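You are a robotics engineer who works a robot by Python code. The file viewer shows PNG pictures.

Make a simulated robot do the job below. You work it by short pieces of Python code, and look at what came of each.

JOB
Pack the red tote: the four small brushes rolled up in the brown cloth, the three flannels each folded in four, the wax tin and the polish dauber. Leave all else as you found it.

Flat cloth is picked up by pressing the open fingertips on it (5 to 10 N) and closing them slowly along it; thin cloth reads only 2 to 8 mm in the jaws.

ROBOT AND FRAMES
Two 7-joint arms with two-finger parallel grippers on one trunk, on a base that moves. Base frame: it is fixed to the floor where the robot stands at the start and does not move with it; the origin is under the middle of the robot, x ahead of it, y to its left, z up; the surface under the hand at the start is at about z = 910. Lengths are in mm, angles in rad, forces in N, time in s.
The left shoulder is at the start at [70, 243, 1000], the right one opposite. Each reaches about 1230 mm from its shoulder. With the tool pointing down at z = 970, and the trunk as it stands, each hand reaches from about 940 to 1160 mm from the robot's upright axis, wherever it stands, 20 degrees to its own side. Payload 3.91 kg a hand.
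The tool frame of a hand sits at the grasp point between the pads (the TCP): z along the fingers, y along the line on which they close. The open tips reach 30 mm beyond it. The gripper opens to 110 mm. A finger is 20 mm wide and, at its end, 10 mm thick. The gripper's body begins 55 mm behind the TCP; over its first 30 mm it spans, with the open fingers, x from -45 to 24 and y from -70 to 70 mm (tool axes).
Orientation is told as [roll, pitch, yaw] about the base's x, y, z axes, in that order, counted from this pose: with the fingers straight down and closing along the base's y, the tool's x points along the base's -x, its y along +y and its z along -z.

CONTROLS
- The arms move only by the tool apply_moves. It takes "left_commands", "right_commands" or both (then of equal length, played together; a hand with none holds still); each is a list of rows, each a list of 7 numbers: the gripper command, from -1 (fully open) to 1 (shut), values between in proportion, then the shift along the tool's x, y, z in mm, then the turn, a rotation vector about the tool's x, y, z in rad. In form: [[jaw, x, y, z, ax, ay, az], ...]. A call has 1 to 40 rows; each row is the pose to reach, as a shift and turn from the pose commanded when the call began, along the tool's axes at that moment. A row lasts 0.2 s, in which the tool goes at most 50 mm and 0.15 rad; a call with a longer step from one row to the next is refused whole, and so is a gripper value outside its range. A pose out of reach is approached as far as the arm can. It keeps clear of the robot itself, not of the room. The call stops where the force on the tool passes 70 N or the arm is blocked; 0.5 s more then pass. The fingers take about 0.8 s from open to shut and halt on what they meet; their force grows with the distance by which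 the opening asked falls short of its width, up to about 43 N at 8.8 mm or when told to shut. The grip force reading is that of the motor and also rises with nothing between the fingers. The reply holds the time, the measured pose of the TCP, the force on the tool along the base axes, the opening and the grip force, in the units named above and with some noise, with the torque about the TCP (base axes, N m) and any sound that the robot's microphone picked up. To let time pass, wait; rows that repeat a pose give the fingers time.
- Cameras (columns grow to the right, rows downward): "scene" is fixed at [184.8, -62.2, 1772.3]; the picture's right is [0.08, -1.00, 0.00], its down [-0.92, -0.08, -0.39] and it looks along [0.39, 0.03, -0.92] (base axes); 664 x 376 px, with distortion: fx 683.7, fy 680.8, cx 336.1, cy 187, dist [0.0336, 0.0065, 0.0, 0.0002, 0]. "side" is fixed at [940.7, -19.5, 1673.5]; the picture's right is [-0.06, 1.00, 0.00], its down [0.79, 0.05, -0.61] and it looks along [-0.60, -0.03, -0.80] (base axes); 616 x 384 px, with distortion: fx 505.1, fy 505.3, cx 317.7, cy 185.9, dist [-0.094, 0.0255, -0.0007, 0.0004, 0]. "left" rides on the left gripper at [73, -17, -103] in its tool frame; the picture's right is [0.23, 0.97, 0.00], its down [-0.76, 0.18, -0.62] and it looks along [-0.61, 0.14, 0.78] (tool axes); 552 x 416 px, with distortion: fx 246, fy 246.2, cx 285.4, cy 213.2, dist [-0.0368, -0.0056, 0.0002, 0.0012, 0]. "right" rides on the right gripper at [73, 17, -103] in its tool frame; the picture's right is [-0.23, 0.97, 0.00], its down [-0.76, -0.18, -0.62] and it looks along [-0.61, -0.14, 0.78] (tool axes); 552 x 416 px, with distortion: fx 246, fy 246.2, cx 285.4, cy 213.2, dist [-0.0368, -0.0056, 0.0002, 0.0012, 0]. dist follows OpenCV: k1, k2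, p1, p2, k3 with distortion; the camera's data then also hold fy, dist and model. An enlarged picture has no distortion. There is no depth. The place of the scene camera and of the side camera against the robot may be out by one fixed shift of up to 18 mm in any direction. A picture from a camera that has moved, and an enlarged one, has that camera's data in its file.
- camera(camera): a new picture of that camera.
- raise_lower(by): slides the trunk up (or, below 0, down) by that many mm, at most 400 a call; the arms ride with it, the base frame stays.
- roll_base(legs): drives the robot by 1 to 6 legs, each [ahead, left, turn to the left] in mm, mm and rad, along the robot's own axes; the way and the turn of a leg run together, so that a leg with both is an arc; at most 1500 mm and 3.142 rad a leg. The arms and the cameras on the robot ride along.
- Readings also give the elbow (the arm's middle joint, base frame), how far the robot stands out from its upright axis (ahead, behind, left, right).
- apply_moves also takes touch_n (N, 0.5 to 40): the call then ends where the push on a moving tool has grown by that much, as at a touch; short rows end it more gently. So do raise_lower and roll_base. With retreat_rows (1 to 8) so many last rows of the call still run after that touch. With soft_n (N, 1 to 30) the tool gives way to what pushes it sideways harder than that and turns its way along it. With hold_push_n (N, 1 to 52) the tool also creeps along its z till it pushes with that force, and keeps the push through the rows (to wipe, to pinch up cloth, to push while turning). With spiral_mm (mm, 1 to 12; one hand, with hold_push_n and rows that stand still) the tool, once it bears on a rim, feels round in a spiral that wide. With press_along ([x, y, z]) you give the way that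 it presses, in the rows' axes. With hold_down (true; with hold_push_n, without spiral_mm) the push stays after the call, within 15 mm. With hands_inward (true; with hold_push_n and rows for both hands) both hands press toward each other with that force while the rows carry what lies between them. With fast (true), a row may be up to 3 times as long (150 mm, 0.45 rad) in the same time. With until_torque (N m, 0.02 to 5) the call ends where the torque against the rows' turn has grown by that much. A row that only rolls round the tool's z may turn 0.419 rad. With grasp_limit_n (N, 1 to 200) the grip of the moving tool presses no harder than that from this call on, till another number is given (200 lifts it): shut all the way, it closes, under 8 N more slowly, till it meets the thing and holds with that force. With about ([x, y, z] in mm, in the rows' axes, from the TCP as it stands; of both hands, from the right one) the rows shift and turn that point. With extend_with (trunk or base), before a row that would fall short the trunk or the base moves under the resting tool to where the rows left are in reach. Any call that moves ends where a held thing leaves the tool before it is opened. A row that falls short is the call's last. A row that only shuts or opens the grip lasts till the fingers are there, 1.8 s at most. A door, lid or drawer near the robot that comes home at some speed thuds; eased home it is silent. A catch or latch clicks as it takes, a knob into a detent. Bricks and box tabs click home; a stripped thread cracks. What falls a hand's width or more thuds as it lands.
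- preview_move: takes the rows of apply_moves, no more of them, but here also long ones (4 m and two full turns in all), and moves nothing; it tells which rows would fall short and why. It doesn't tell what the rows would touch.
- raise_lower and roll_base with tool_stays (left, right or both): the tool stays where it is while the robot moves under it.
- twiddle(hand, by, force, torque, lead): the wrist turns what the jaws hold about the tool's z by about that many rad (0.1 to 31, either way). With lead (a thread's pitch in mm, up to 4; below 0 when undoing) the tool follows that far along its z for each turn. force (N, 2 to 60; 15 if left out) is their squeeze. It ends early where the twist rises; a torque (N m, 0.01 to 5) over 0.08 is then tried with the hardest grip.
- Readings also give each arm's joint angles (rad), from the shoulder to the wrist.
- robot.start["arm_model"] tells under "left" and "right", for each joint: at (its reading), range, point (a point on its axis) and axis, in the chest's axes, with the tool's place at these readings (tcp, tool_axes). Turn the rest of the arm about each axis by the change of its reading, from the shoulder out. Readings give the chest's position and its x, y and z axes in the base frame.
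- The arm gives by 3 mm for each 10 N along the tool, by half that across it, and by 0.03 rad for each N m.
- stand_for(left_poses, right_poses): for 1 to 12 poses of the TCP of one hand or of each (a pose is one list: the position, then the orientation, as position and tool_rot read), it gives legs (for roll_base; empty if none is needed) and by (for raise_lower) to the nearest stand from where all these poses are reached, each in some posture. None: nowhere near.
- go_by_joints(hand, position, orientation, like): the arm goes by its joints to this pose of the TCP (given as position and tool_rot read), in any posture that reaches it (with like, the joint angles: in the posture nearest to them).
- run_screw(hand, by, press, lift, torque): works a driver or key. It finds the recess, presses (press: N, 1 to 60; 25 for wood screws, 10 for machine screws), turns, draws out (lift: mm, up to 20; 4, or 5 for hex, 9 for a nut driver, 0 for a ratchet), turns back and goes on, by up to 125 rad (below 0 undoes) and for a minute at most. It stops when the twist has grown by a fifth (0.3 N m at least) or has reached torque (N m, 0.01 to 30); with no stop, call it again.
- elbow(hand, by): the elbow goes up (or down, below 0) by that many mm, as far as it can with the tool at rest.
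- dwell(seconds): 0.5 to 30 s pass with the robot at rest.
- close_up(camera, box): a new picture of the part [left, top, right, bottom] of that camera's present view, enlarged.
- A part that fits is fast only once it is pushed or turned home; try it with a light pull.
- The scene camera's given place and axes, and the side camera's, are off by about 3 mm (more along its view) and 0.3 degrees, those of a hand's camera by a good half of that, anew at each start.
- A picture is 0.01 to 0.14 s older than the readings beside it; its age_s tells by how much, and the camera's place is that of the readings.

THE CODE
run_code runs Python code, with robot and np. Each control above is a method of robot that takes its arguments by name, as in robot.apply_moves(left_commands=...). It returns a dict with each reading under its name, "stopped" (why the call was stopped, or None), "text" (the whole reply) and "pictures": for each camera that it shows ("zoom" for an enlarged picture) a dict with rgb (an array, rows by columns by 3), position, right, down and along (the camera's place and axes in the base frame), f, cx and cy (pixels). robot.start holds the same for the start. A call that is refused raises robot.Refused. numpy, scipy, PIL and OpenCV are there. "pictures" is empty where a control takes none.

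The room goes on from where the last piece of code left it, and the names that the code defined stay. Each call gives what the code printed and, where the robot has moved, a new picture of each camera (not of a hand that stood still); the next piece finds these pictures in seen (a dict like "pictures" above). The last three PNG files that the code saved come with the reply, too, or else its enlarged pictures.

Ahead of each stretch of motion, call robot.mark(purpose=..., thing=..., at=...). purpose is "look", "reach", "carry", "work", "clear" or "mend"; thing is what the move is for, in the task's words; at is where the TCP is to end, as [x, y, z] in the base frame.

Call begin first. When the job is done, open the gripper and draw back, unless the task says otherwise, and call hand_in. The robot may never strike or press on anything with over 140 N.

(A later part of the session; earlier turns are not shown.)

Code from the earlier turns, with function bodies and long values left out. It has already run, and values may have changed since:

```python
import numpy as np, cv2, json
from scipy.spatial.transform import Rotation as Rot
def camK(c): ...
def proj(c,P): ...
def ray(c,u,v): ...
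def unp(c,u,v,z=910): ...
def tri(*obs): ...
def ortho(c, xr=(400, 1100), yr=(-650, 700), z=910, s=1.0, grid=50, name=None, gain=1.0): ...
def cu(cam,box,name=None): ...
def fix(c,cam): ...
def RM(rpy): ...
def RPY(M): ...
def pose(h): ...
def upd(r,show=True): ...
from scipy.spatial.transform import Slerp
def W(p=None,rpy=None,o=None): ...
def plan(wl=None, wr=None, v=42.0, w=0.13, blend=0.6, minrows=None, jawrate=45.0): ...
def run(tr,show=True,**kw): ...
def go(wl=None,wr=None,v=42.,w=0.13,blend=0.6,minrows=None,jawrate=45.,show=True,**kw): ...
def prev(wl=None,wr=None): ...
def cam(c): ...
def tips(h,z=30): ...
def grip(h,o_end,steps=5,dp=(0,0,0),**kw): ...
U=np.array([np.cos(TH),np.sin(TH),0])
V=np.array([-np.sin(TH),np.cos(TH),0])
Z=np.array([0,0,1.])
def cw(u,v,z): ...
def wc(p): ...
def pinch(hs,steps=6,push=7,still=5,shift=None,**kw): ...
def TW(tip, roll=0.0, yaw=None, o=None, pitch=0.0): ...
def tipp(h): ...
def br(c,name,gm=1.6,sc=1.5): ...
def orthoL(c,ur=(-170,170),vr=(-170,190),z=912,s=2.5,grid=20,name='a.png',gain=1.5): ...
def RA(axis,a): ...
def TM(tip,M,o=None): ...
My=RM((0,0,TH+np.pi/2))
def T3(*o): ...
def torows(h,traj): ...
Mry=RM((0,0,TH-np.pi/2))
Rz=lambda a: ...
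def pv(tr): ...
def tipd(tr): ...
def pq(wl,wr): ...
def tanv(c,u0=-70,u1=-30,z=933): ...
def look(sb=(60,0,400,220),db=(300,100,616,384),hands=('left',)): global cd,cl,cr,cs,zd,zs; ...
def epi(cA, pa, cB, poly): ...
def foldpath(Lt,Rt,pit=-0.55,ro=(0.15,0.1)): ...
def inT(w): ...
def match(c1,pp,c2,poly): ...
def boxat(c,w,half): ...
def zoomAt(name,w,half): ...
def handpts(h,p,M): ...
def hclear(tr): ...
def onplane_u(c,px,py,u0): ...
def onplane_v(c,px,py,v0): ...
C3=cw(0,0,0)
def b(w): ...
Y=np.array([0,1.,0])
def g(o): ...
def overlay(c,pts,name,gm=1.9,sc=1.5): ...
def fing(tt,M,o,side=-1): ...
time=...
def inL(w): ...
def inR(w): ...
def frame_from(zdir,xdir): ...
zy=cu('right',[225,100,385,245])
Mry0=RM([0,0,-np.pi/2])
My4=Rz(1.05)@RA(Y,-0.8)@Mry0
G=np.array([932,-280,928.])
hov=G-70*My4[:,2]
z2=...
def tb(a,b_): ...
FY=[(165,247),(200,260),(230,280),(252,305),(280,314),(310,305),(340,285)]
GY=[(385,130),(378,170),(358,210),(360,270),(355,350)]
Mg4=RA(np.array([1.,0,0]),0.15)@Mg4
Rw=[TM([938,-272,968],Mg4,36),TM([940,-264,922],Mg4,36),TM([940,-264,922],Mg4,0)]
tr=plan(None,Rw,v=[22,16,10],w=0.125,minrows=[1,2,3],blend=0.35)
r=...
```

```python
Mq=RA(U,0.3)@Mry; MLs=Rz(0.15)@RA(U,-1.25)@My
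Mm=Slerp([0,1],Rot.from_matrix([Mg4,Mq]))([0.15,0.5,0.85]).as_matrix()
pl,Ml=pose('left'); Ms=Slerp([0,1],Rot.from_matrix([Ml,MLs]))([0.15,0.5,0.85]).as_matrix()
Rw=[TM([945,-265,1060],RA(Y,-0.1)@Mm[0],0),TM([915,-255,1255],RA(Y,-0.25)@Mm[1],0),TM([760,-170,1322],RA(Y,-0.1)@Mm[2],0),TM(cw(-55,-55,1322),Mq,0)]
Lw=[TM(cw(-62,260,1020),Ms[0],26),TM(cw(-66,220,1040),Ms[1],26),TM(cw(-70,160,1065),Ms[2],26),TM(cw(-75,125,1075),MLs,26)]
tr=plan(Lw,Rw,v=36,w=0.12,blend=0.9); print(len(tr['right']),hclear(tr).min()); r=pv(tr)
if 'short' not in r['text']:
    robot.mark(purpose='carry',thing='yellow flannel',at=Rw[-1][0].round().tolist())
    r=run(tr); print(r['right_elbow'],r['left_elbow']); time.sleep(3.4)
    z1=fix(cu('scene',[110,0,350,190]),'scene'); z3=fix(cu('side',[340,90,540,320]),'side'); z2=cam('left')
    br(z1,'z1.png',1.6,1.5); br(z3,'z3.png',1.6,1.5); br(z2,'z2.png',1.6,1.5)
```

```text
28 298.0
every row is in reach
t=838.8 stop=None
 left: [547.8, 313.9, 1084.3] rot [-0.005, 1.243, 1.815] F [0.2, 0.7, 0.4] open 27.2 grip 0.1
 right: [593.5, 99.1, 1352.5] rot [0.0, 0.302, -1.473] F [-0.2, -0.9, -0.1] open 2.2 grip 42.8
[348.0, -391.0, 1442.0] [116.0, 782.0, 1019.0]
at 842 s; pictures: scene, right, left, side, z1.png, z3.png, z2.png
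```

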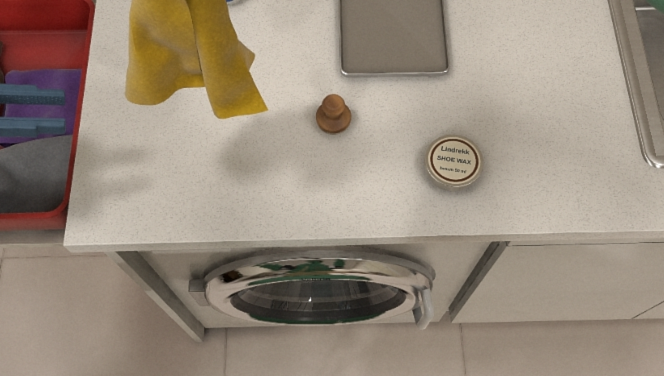

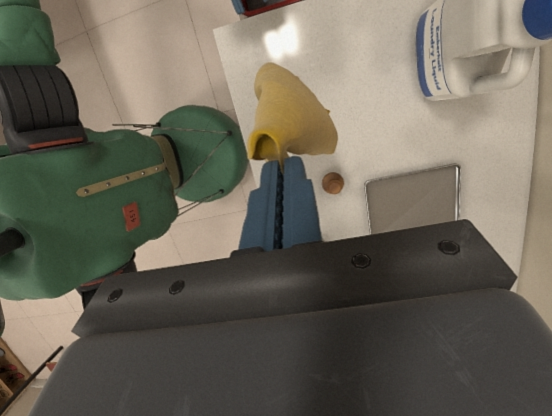

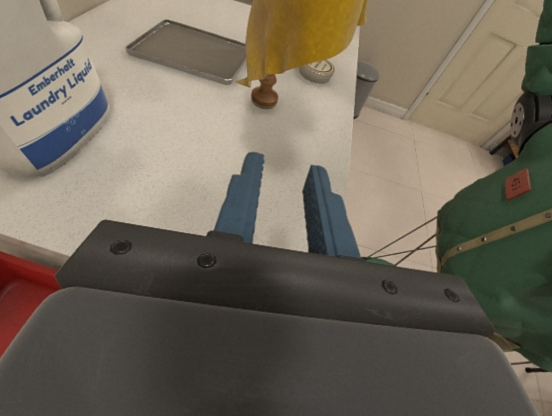

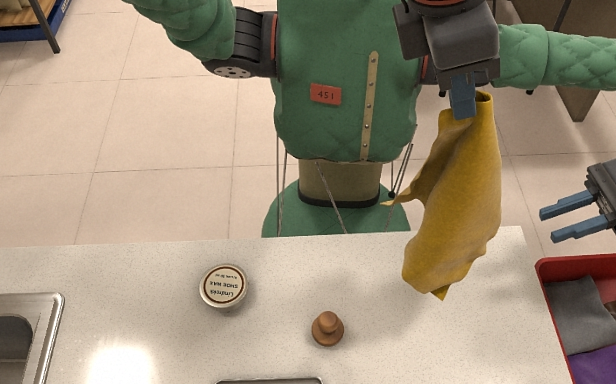

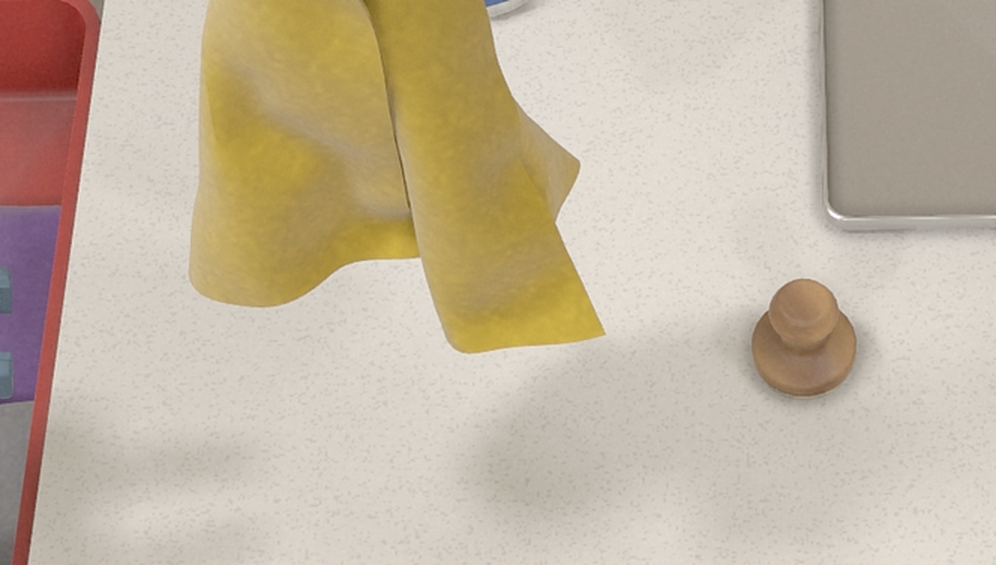

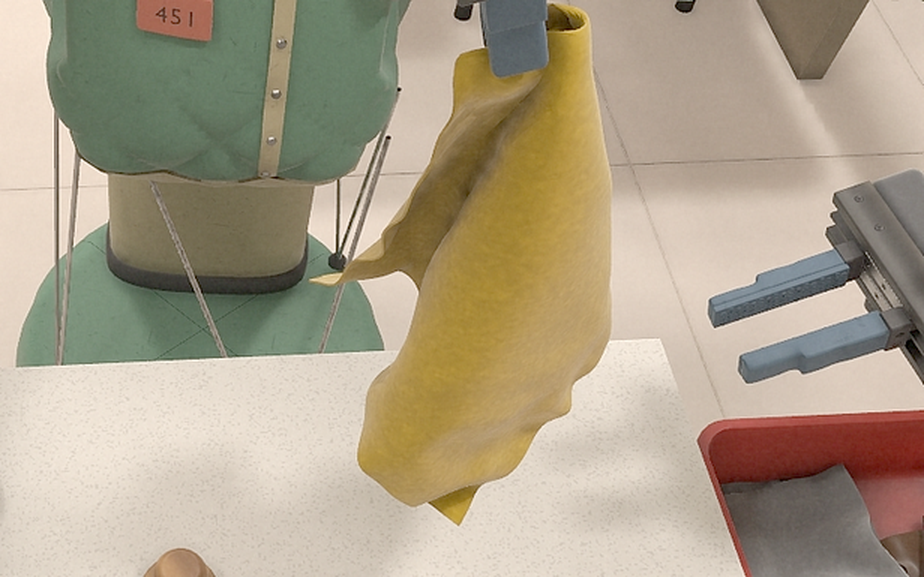

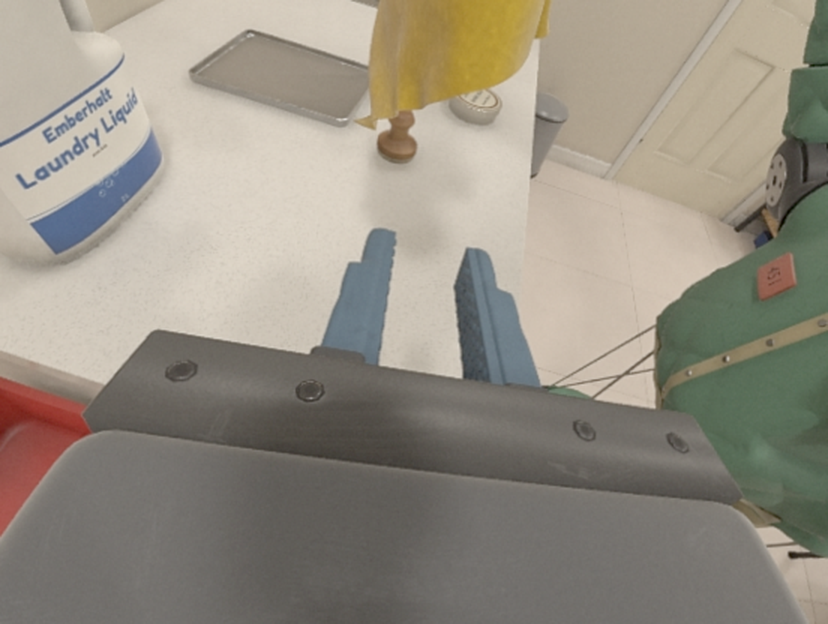

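```python
print('A',T3((z1,605/1.5,335/1.5),(z3,309/1.5,281/1.5)),'B',T3((z3,458/1.5,525/1.5),(z2,358/1.5,121/1.5)), wc(tipp('right')))
z4=cu('left',[210,0,380,110]); br(z4,'z4.png',1.6,1.5)
z5=fix(cu('side',[390,250,480,315]),'side'); br(z5,'z5.png',1.6,1.2)
z6=cu('right',[220,40,370,180]); br(z6,'z6.png',1.6,1.2)
```

```text
A (array([-101.2, -112. , 1112.6]), array([1.1, 1.1])) B (array([   7.5,  -33.3, 1025.5]), array([0.1, 0.1])) [ -53.9  -56.2 1323.9]
at 843 s; pictures: z4.png, z5.png, z6.png
```

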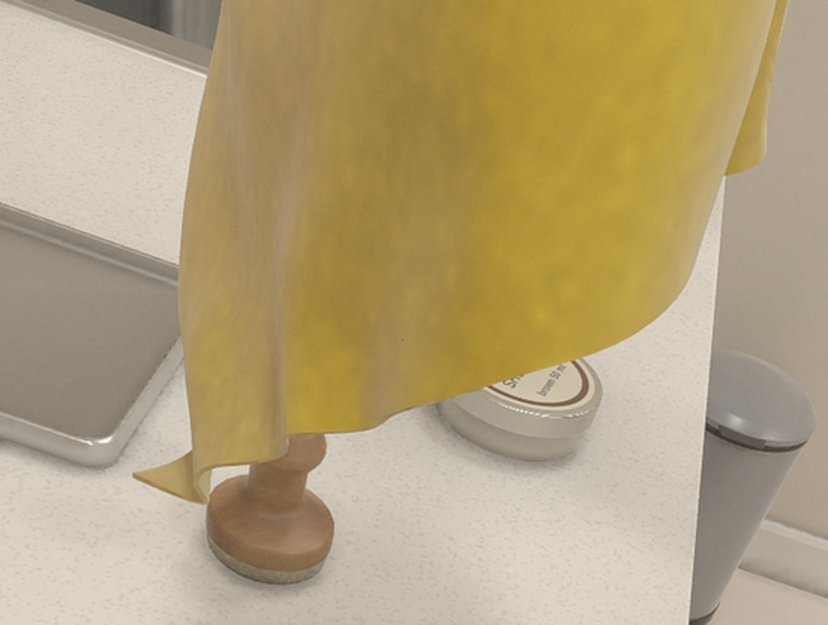

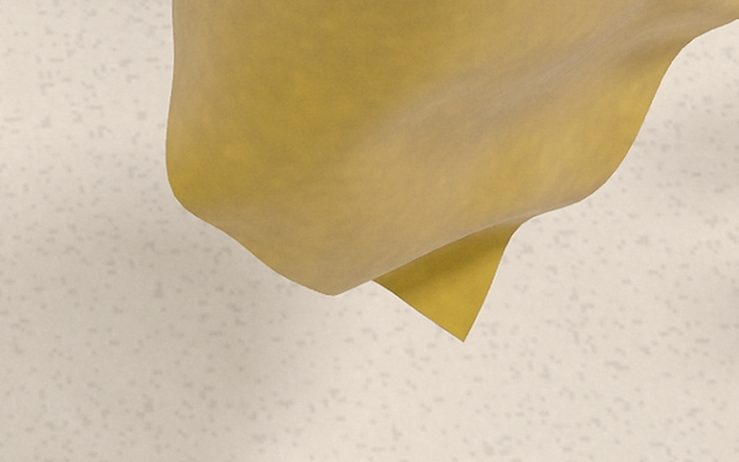

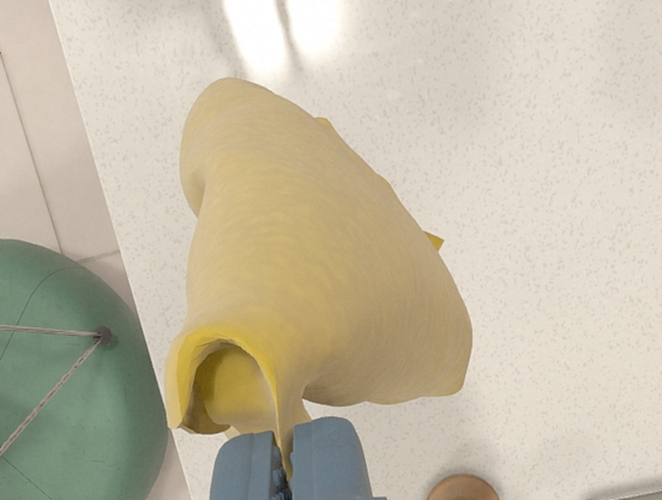

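```python
Bw,rb=T3((z4,133/1.5,477/1.5),(z5,464/1.2,342/1.2),(z6,443/1.2,241/1.2)); print(Bw,rb)
def match2(c1,s1,pp,c2,s2,poly):
    poly=np.array(poly,float); best=None
    for i in range(len(poly)-1):
        for f in np.linspace(0,1,25):
            q=poly[i]*(1-f)+poly[i+1]*f
            w,r=T3((c1,pp[0]/s1,pp[1]/s1),(c2,q[0]/s2,q[1]/s2))
            if best is None or r.sum()<best[1].sum(): best=(w,r,q.round())
    return best
E1=[(464,342),(490,285),(508,238),(520,222),(550,210),(590,195),(620,165)]
for q in ((165,490),(190,500),(204,503),(197,485),(200,470),(240,463),(285,455)): print('e1',q,match2(z4,1.5,q,z5,1.2,E1))
for q in ((165,463),(192,451)): print('e2',q,match2(z4,1.5,q,z5,1.2,[(464,342),(420,312),(375,281),(330,250)]))
```

```text
[   4.7  -20.2 1025.4] [1.6 0.3 1.4]
e1 (165, 490) (array([  -2.7,  -15.9, 1027.5]), array([0., 0.]), array([481., 304.]))
e1 (190, 500) (array([  -9.9,  -11.7, 1029.9]), array([0., 0.]), array([498., 265.]))
e1 (204, 503) (array([ -13.6,   -9.7, 1031.6]), array([0., 0.]), array([506., 244.]))
e1 (197, 485) (array([ -11.4,  -11. , 1034.4]), array([0., 0.]), array([504., 248.]))
e1 (200, 470) (array([ -11.7,  -10.9, 1038.1]), array([0., 0.]), array([508., 238.]))
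e1 (240, 463) (array([ -22. ,    8.5, 1052.9]), array([2.7, 2.7]), array([619., 166.]))
e1 (285, 455) (array([ -26.2,    7.3, 1054.5]), array([7.3, 7.3]), array([620., 165.]))
e2 (165, 463) (array([ 7.0000e-01, -2.6000e+01,  1.0275e+03]), array([0.1, 0.1]), array([435., 322.]))
e2 (192, 451) (array([  -3.8,  -32.2, 1028.9]), array([0.1, 0.1]), array([401., 299.]))
at 843 s; pictures: none, as the robot has not moved
```

```python
def wv(a): return a[0]*U+a[1]*V+a[2]*Z
Mb=frame_from(wv((-0.38,-0.92,-0.1)),wv((-0.85,0.42,0.3))); Bp=cw(*Bw)
pl,Ml=pose('left'); Ms=Slerp([0,1],Rot.from_matrix([Ml,Mb]))([0.6]).as_matrix()
Lw=[TM(cw(-15,65,1048),Ms[0],22),TM(Bp+Mb@np.array([6,0,-25.]),Mb,20)]
tr=plan(Lw,None,v=25,w=0.12); print(len(tr['left'])); r=pv(tr)
print('lowest',min(handpts('left',a[0],a[1])[:,2].min() for a in tr['left']), 'max u',max(((handpts('left',a[0],a[1])-C3)@U).max() for a in tr['left']))
if 'short' not in r['text']:
    robot.mark(purpose='reach',thing='yellow flannel',at=Lw[-1][0].round().tolist())
    r=run(tr); print(r['left_elbow'])
    z2=zoomAt('left',Bw,75); z3=zoomAt('side',Bw,52); br(z3,'z3.png',1.6,1.5); br(z2,'z2.png',1.6,1.5)
```

```text
15
every row is in reach
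lowest 958.3972224925101 max u 154.67030059085246
t=846.4 stop=None
 left: [657.2, 202.7, 1032.8] rot [-1.473, 0.295, -0.274] F [0.7, 0.3, 0.7] open 21.2 grip 0.0
 right: [593.1, 99.4, 1352.7] rot [0.0, 0.3, -1.473] F [-0.3, -0.7, -0.2] open 2.2 grip 42.9
[334.0, 715.0, 1035.0]
at 847 s; pictures: scene, left, side, z3.png, z2.png
```

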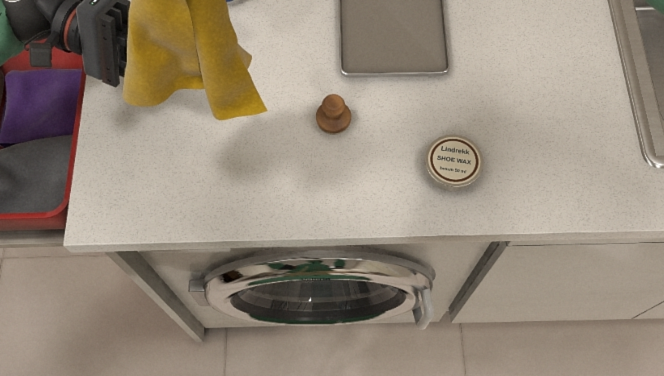

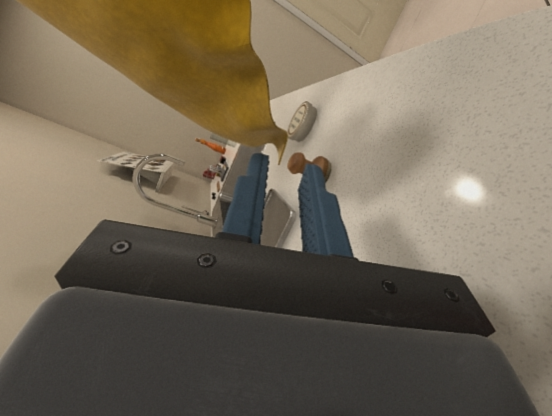

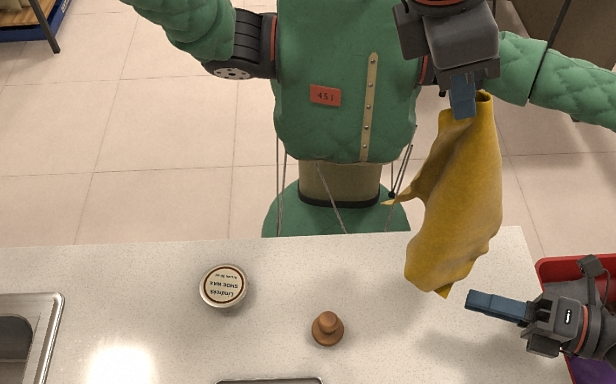

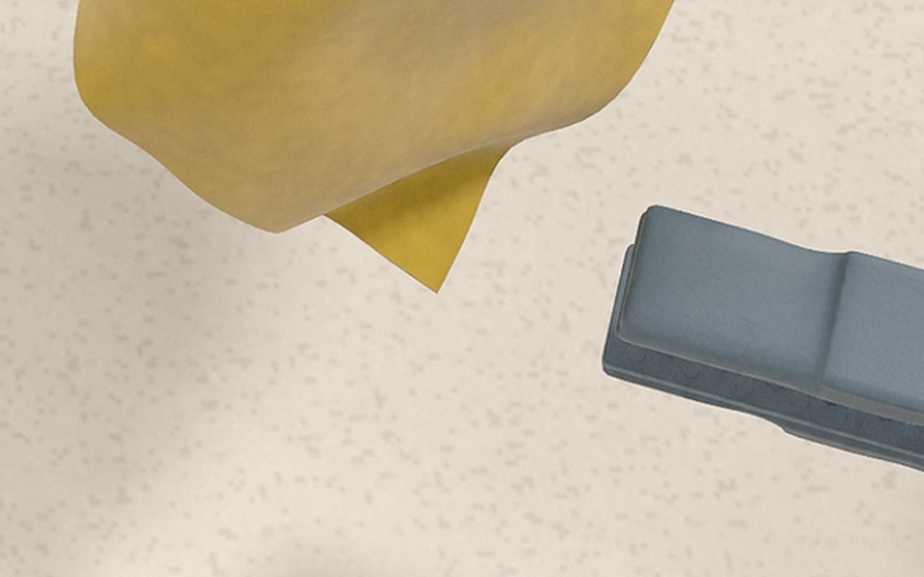

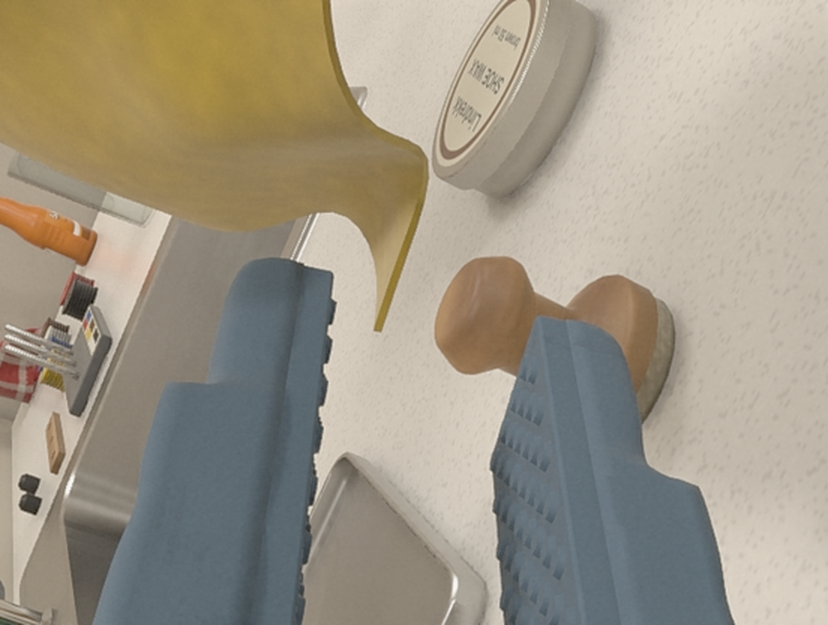

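```python
pl,Ml=pose('left'); tl=tipp('left')
w_,r_=T3((z2,379/1.5,330/1.5),(z3,437/1.5,292/1.5)); q=inL(w_); print(w_,r_,q, inL(T3((z2,425/1.5,160/1.5),(z3,500/1.5,160/1.5))[0]))
tgt=tl+Ml@np.array([q[0]+5,q[1]-2.5,q[2]+15])
Lw=[TM(tgt-17*Ml[:,2],Ml,20),TM(tgt,Ml,20),TM(tgt,Ml,0)]
robot.mark(purpose='reach',thing='yellow flannel',at=Lw[-1][0].round().tolist())
r=go(Lw,None,v=14,minrows=[1,1.5,3],blend=0.35)
z2=zoomAt('left',Bw,75); z3=zoomAt('side',Bw,52); br(z3,'z3.png',1.6,1.2); br(z2,'z2.png',1.6,1.2)
```

```text
[   7.5  -25.5 1028.1] [0.8 0.8] [-10.7  -4.   27.8] [13.8 -3.4 23.4]
t=848.6 stop=None
 left: [652.0, 159.2, 1033.5] rot [-1.475, 0.298, -0.276] F [0.8, 0.1, 0.4] open 1.7 grip 42.7
 right: [593.4, 99.0, 1352.5] rot [0.0, 0.302, -1.473] F [-0.2, -0.9, 0.2] open 2.2 grip 42.6
at 849 s; pictures: scene, left, side, z3.png, z2.png
```

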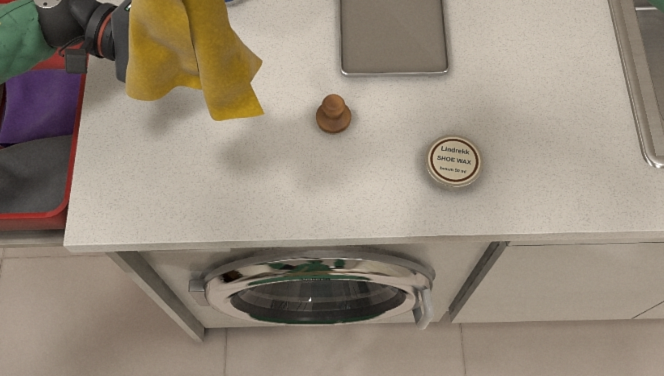

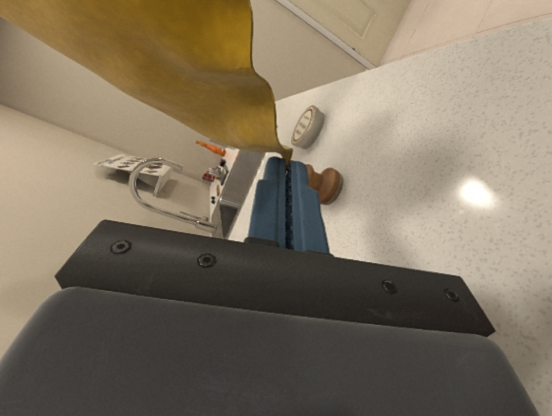

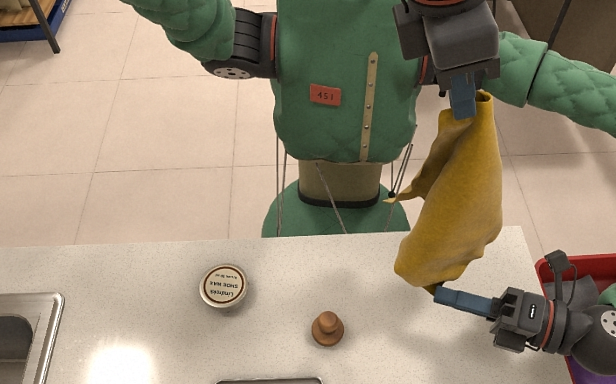

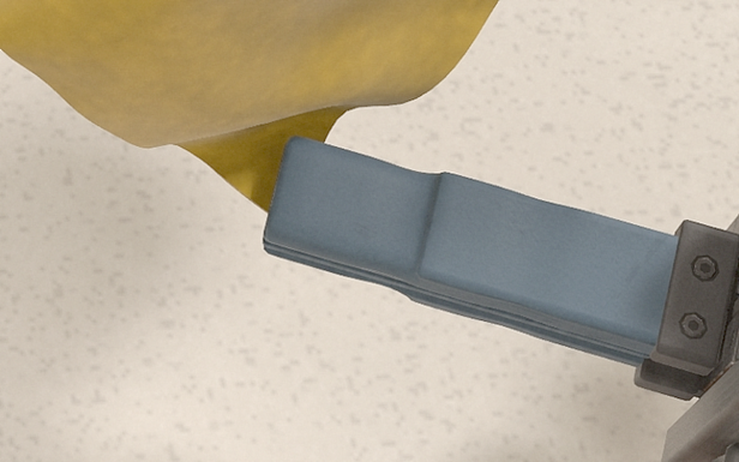

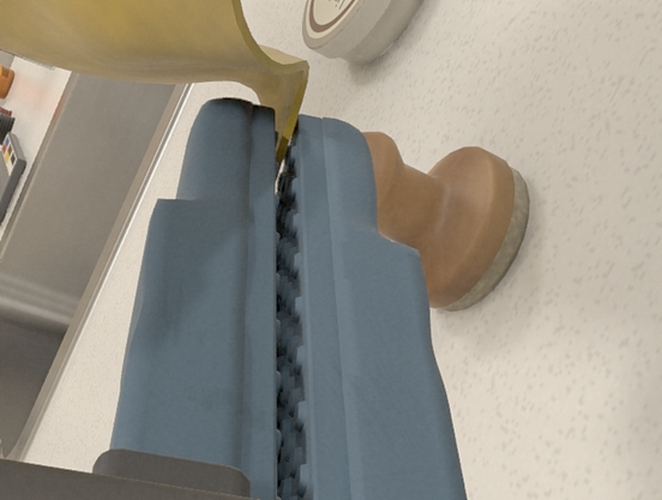

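```python
pl,Ml=pose('left'); Mend=RA(U,-0.3)@My; Ms=Slerp([0,1],Rot.from_matrix([Ml,Mend]))([0.3,0.65]).as_matrix()
Lw=[TM(cw(-20,55,1105),Ms[0],0),TM(cw(-60,105,1210),Ms[1],0),TM(cw(-90,100,1292),Mend,0),TM(cw(-90,100,1292),Mend,0),TM(cw(-90,100,1292),Mend,0)]
Rw=[TM(cw(-70,-90,1275),RA(U,0.45)@Mry,0),TM(cw(-88,-70,1180),RA(U,0.65)@Mry,0),TM(cw(-95,5,1050),RA(U,0.8)@Mry,0),TM(cw(-95,5,1050),RA(U,0.8)@Mry,26),TM(cw(-98,-55,1100),RA(U,0.9)@Mry,26)]
tr=plan(Lw,Rw,v=30,w=0.12,minrows=[1,1,1,2.5,1],blend=0.6); print(len(tr['left']),tipd(tr),hclear(tr).min()); r=pv(tr)
if 'short' not in r['text'] and hclear(tr).min()>25:
    robot.mark(purpose='work',thing='yellow flannel',at=Lw[-1][0].round().tolist())
    r=run(tr); print(r['right_elbow'],r['left_elbow']); time.sleep(3.4)
    z1=fix(cu('scene',[0,20,260,230]),'scene'); z3=fix(cu('side',[430,70,616,300]),'side'); z4=cu('left',[205,60,355,185])
    br(z1,'z1.png',1.6,1.5); br(z3,'z3.png',1.6,1.5); br(z4,'z4.png',1.6,1.5)
```

```text
24 [295. 280. 261. 245. 234. 225. 209. 191. 178. 172. 173. 175. 176. 183.
 197. 218. 243. 258. 260. 258. 253. 248. 247. 247.] 141.0
every row is in reach
t=855.7 stop=None
 left: [539.7, 267.1, 1320.8] rot [-0.007, 0.297, 1.667] F [0.3, 0.2, 0.0] open 1.6 grip 42.8
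 right: [550.7, 82.2, 1119.0] rot [-0.005, 0.899, -1.485] F [0.6, -0.7, 1.6] open 25.0 grip 0.0
[410.0, -544.0, 1297.0] [229.0, 667.0, 1298.0]
at 859 s; pictures: scene, right, left, side, z1.png, z3.png, z4.png
```

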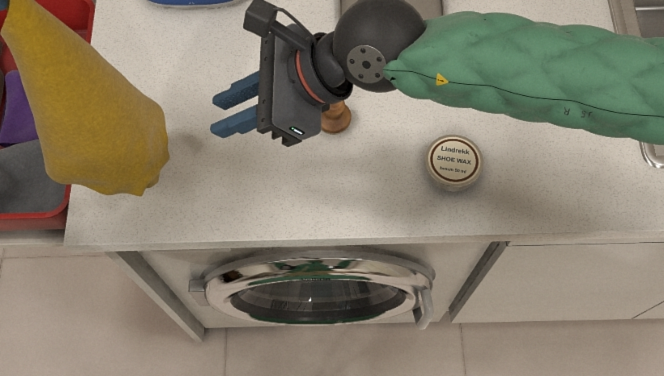

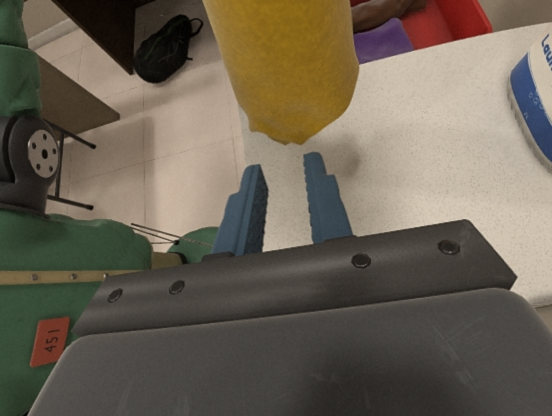

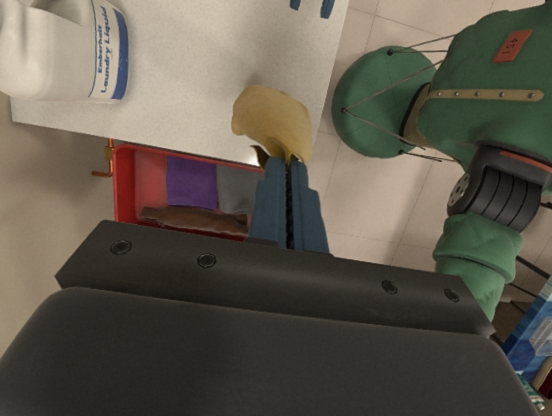

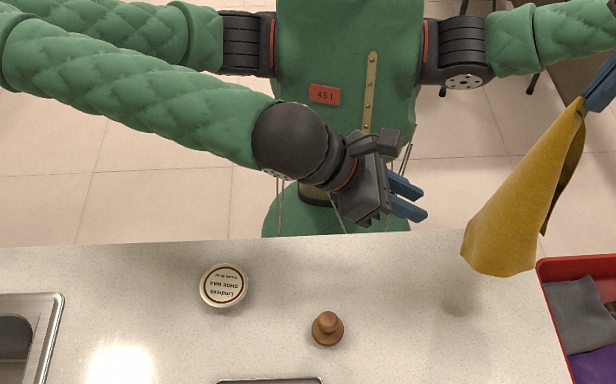

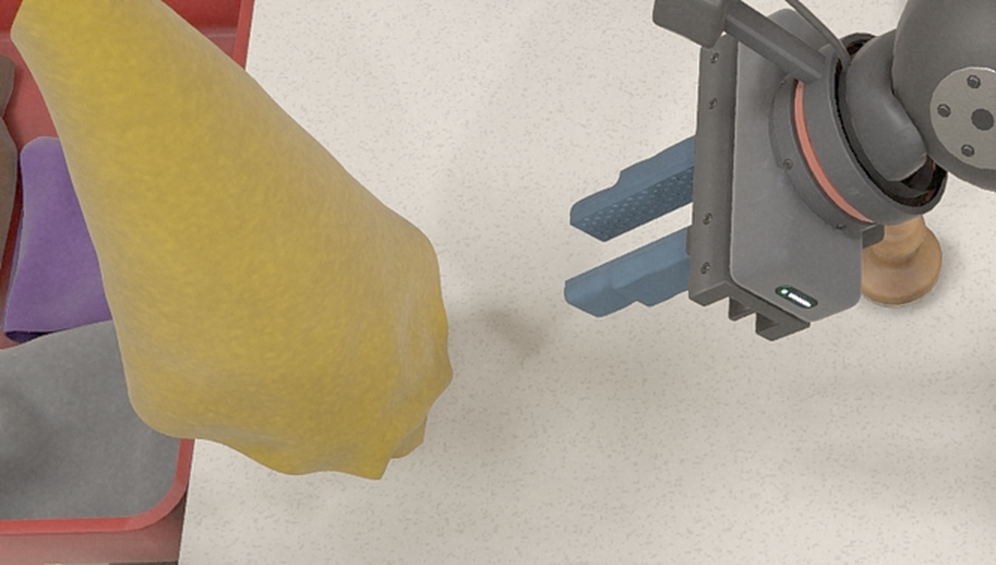

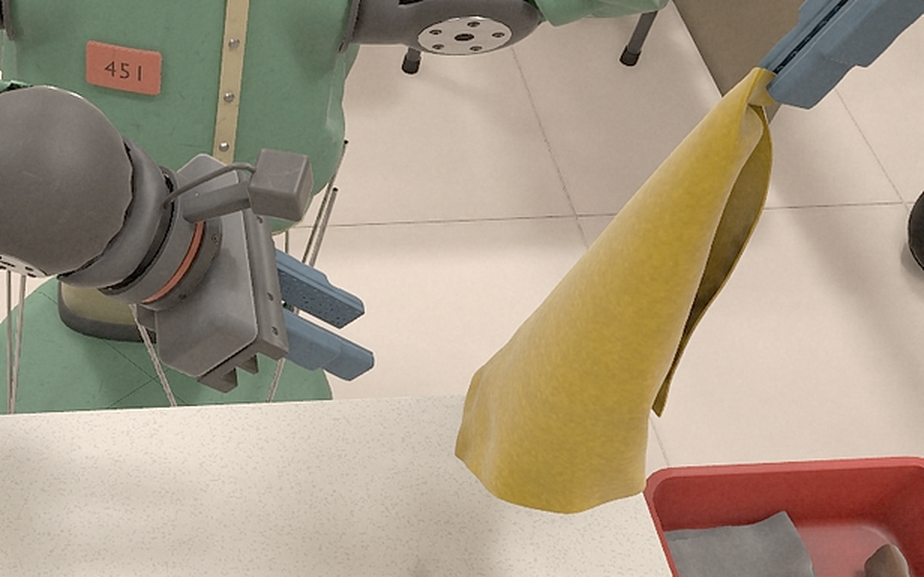

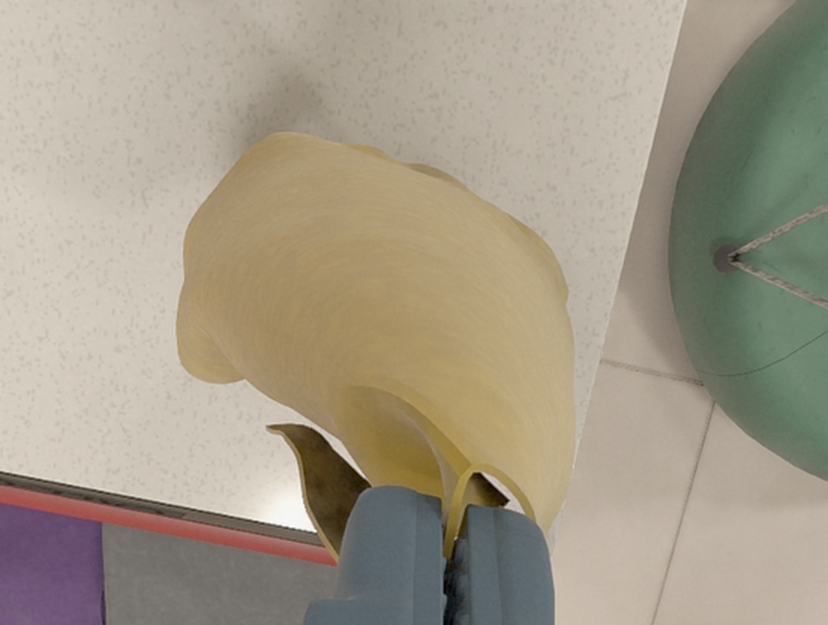

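```python
Ml5=Rz(1.2)@RA(U,0.6)@My
Lw=[TM(cw(-90,100,1290),Rz(0.5)@RA(U,0.2)@My,0),TM(cw(-90,100,1288),Ml5,0)]
tr=plan(Lw,None,v=20,w=0.1,blend=1.3); print(len(tr['left'])); r=pv(tr)
pr,Mr=pose('right'); print(hclear({'left':tr['left'],'right':[(pr,Mr)]*len(tr['left'])}).min())
if 'short' not in r['text']:
    robot.mark(purpose='work',thing='yellow flannel',at=Lw[-1][0].round().tolist())
    r=run(tr); print(r['left_elbow']); time.sleep(3.4)
    z1=fix(cu('scene',[0,20,260,230]),'scene'); z3=fix(cu('side',[430,70,616,300]),'side'); z2=cam('right')
    br(z1,'z1.png',1.6,1.5); br(z3,'z3.png',1.6,1.5); br(z2,'z2.png',1.6,1.5)
```

```text
21
left hand would fall short: row 17, 18, 19, 20, 21 (row 17: joint 1, 3, 6 at its end (1 is at the shoulder); short by 2.0 mm and 0.087 rad; the last pose is in reach with the trunk moved by 50.0 mm; with extend_with the robot looks for a place from which the rows are in reach)
141.0
at 861 s; pictures: scene, side
```

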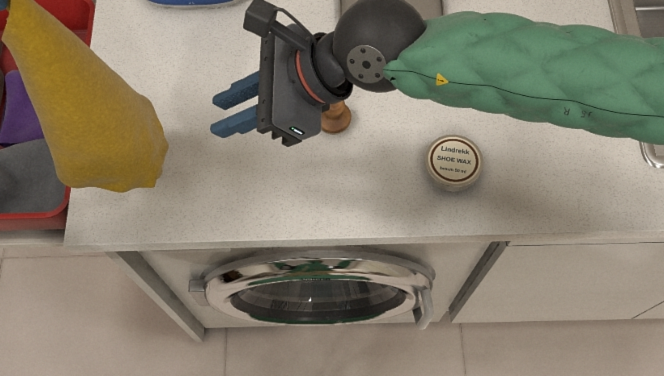

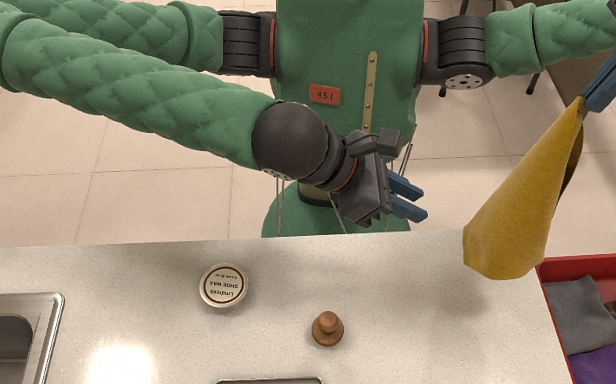

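```python
def pvq(tr):
    n=len(next(iter(tr.values()))); idx=np.unique(np.linspace(0,n-1,min(n,40)).astype(int))
    return robot.preview_move(**{h+'_commands':torows(h,[t_[i] for i in idx]) for h,t_ in tr.items()})['text']
for yw,ti,zz in ((0.0,0.7,1285),(0.5,0.6,1285),(0.8,0.6,1280),(1.2,0.5,1280)):
    tr=plan([TM(cw(-90,100,zz),Rz(yw)@RA(U,ti)@My,0)],None,v=20,w=0.1,blend=1.3); print(yw,ti,pvq(tr)[:200])
```

```text
0.0 0.7 every row is in reach
0.5 0.6 every row is in reach
0.8 0.6 left hand would fall short: row 16, 17, 18 (row 16: joint 1, 3, 6 at its end (1 is at the shoulder); short by 2.0 mm and 0.07 rad; the last pose is in reach with the trunk moved by 50.0 mm; with exten
1.2 0.5 every row is in reach
at 861 s; pictures: scene, side
```

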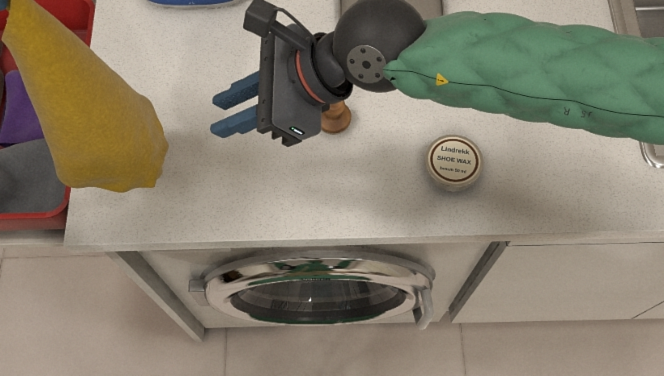

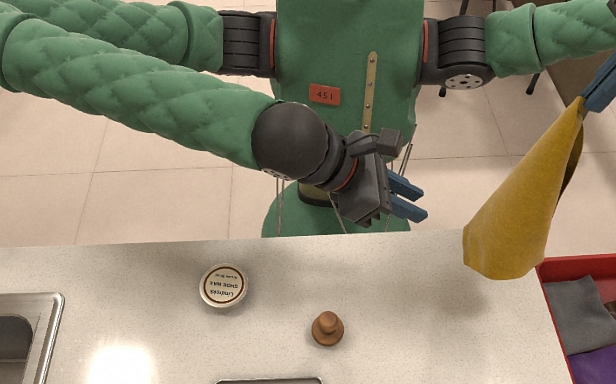

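```python
Lw=[TM(cw(-90,100,1285),Rz(0.45)@RA(U,0.62)@My,0)]
tr=plan(Lw,None,v=20,w=0.1,blend=1.2); tx=pvq(tr); print(tx)
if 'short' not in tx:
    robot.mark(purpose='work',thing='yellow flannel',at=Lw[-1][0].round().tolist())
    r=run(tr); print(r['left_elbow']); time.sleep(3.4)
    z1=fix(cu('scene',[0,20,260,230]),'scene'); z3=fix(cu('side',[430,70,616,300]),'side'); z4=cu('left',[190,0,380,185])
    br(z1,'z1.png',1.6,1.5); br(z3,'z3.png',1.6,1.5); br(z4,'z4.png',1.6,1.5)
```

```text
every row is in reach
t=864.5 stop=None
 left: [551.4, 243.5, 1308.8] rot [0.002, -0.618, 2.112] F [0.3, 0.5, 0.0] open 1.6 grip 42.9
 right: [550.2, 80.7, 1118.9] rot [-0.005, 0.899, -1.485] F [0.6, -0.8, 1.3] open 25.0 grip 0.0
[184.0, 430.0, 1496.0]
at 868 s; pictures: scene, left, side, z1.png, z3.png, z4.png
```

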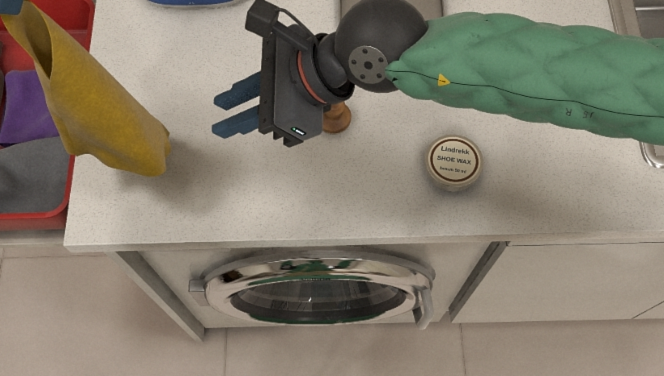

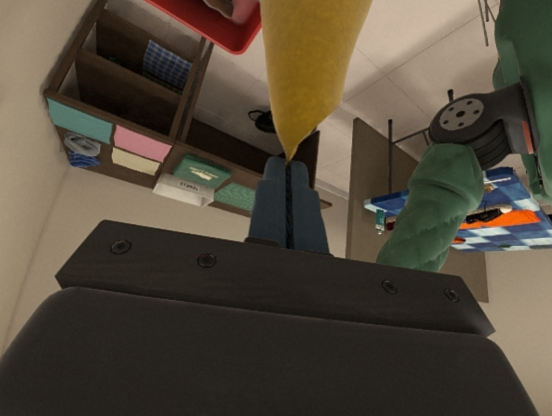

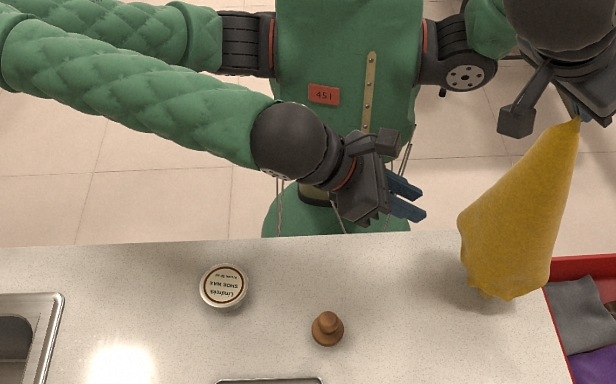

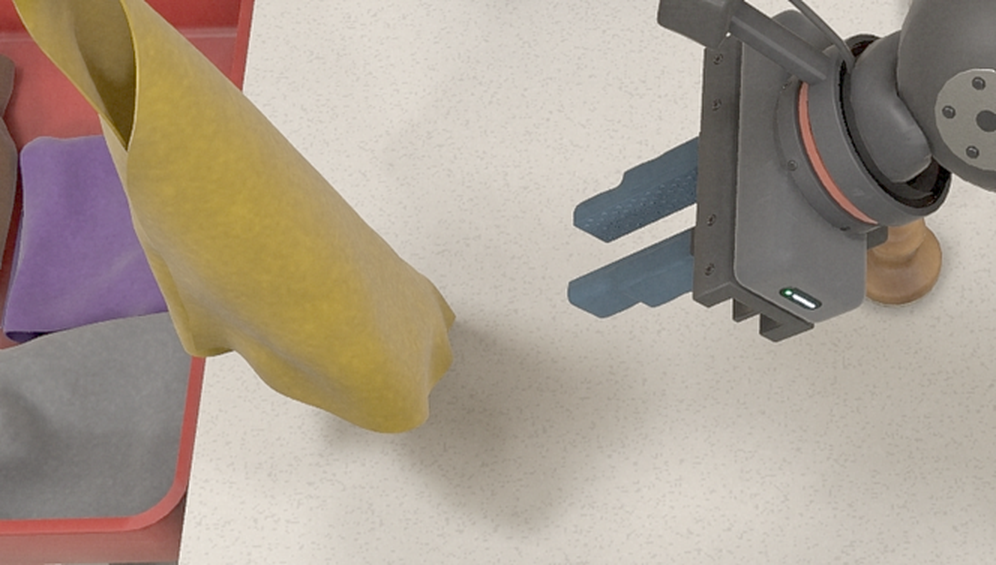

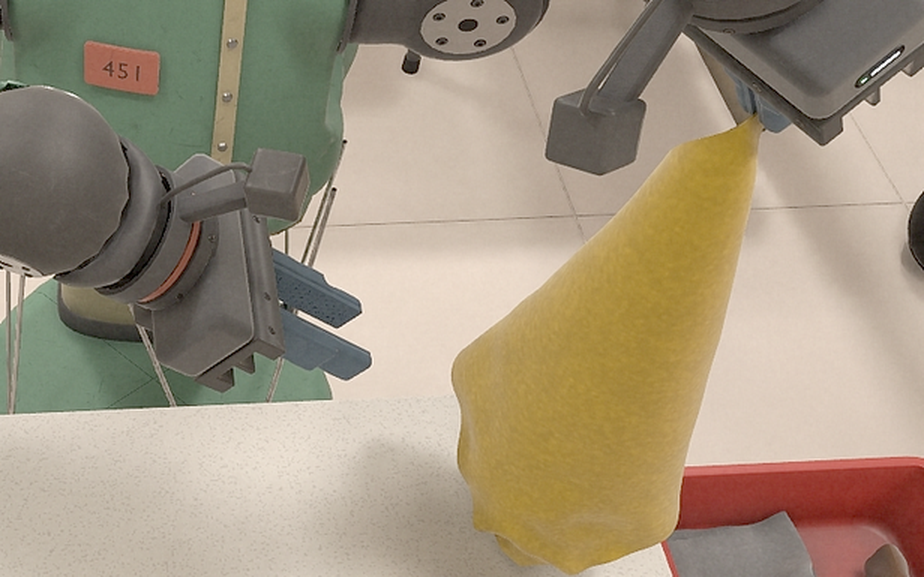

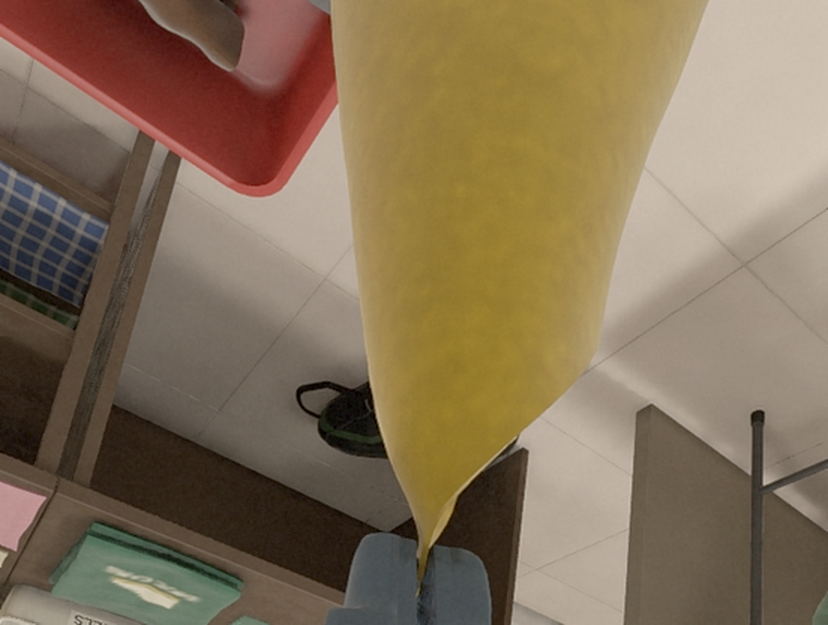

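```python
Lw=[TM(cw(-85,100,1290),Rz(1.0)@RA(U,0.45)@My,0),TM(cw(-80,100,1292),Rz(1.9)@RA(U,0.45)@My,0),TM(cw(-75,100,1300),Rz(2.85)@RA(U,0.6)@My,0)]
tr=plan(Lw,None,v=20,w=0.115,blend=1.2); tx=pvq(tr); print(len(tr['left']),tx)
if 'short' not in tx:
    robot.mark(purpose='work',thing='yellow flannel',at=Lw[-1][0].round().tolist())
    r=run(tr); print(r['left_elbow']); time.sleep(3.4)
    z1=fix(cu('scene',[0,20,260,230]),'scene'); z3=fix(cu('side',[430,70,616,320]),'side'); z2=cam('right')
    br(z1,'z1.png',1.6,1.5); br(z3,'z3.png',1.6,1.5); br(z2,'z2.png',1.6,1.5)
```

```text
26 every row is in reach
t=875.8 stop=None
 left: [559.4, 279.2, 1325.9] rot [-0.005, -0.6, -1.761] F [0.1, 0.0, 0.1] open 1.6 grip 42.7
 right: [550.3, 82.1, 1118.7] rot [-0.005, 0.899, -1.485] F [0.9, -0.7, 1.5] open 25.0 grip 0.0
[229.0, 681.0, 1276.0]
at 878 s; pictures: scene, left, side, z1.png, z3.png, z2.png
```

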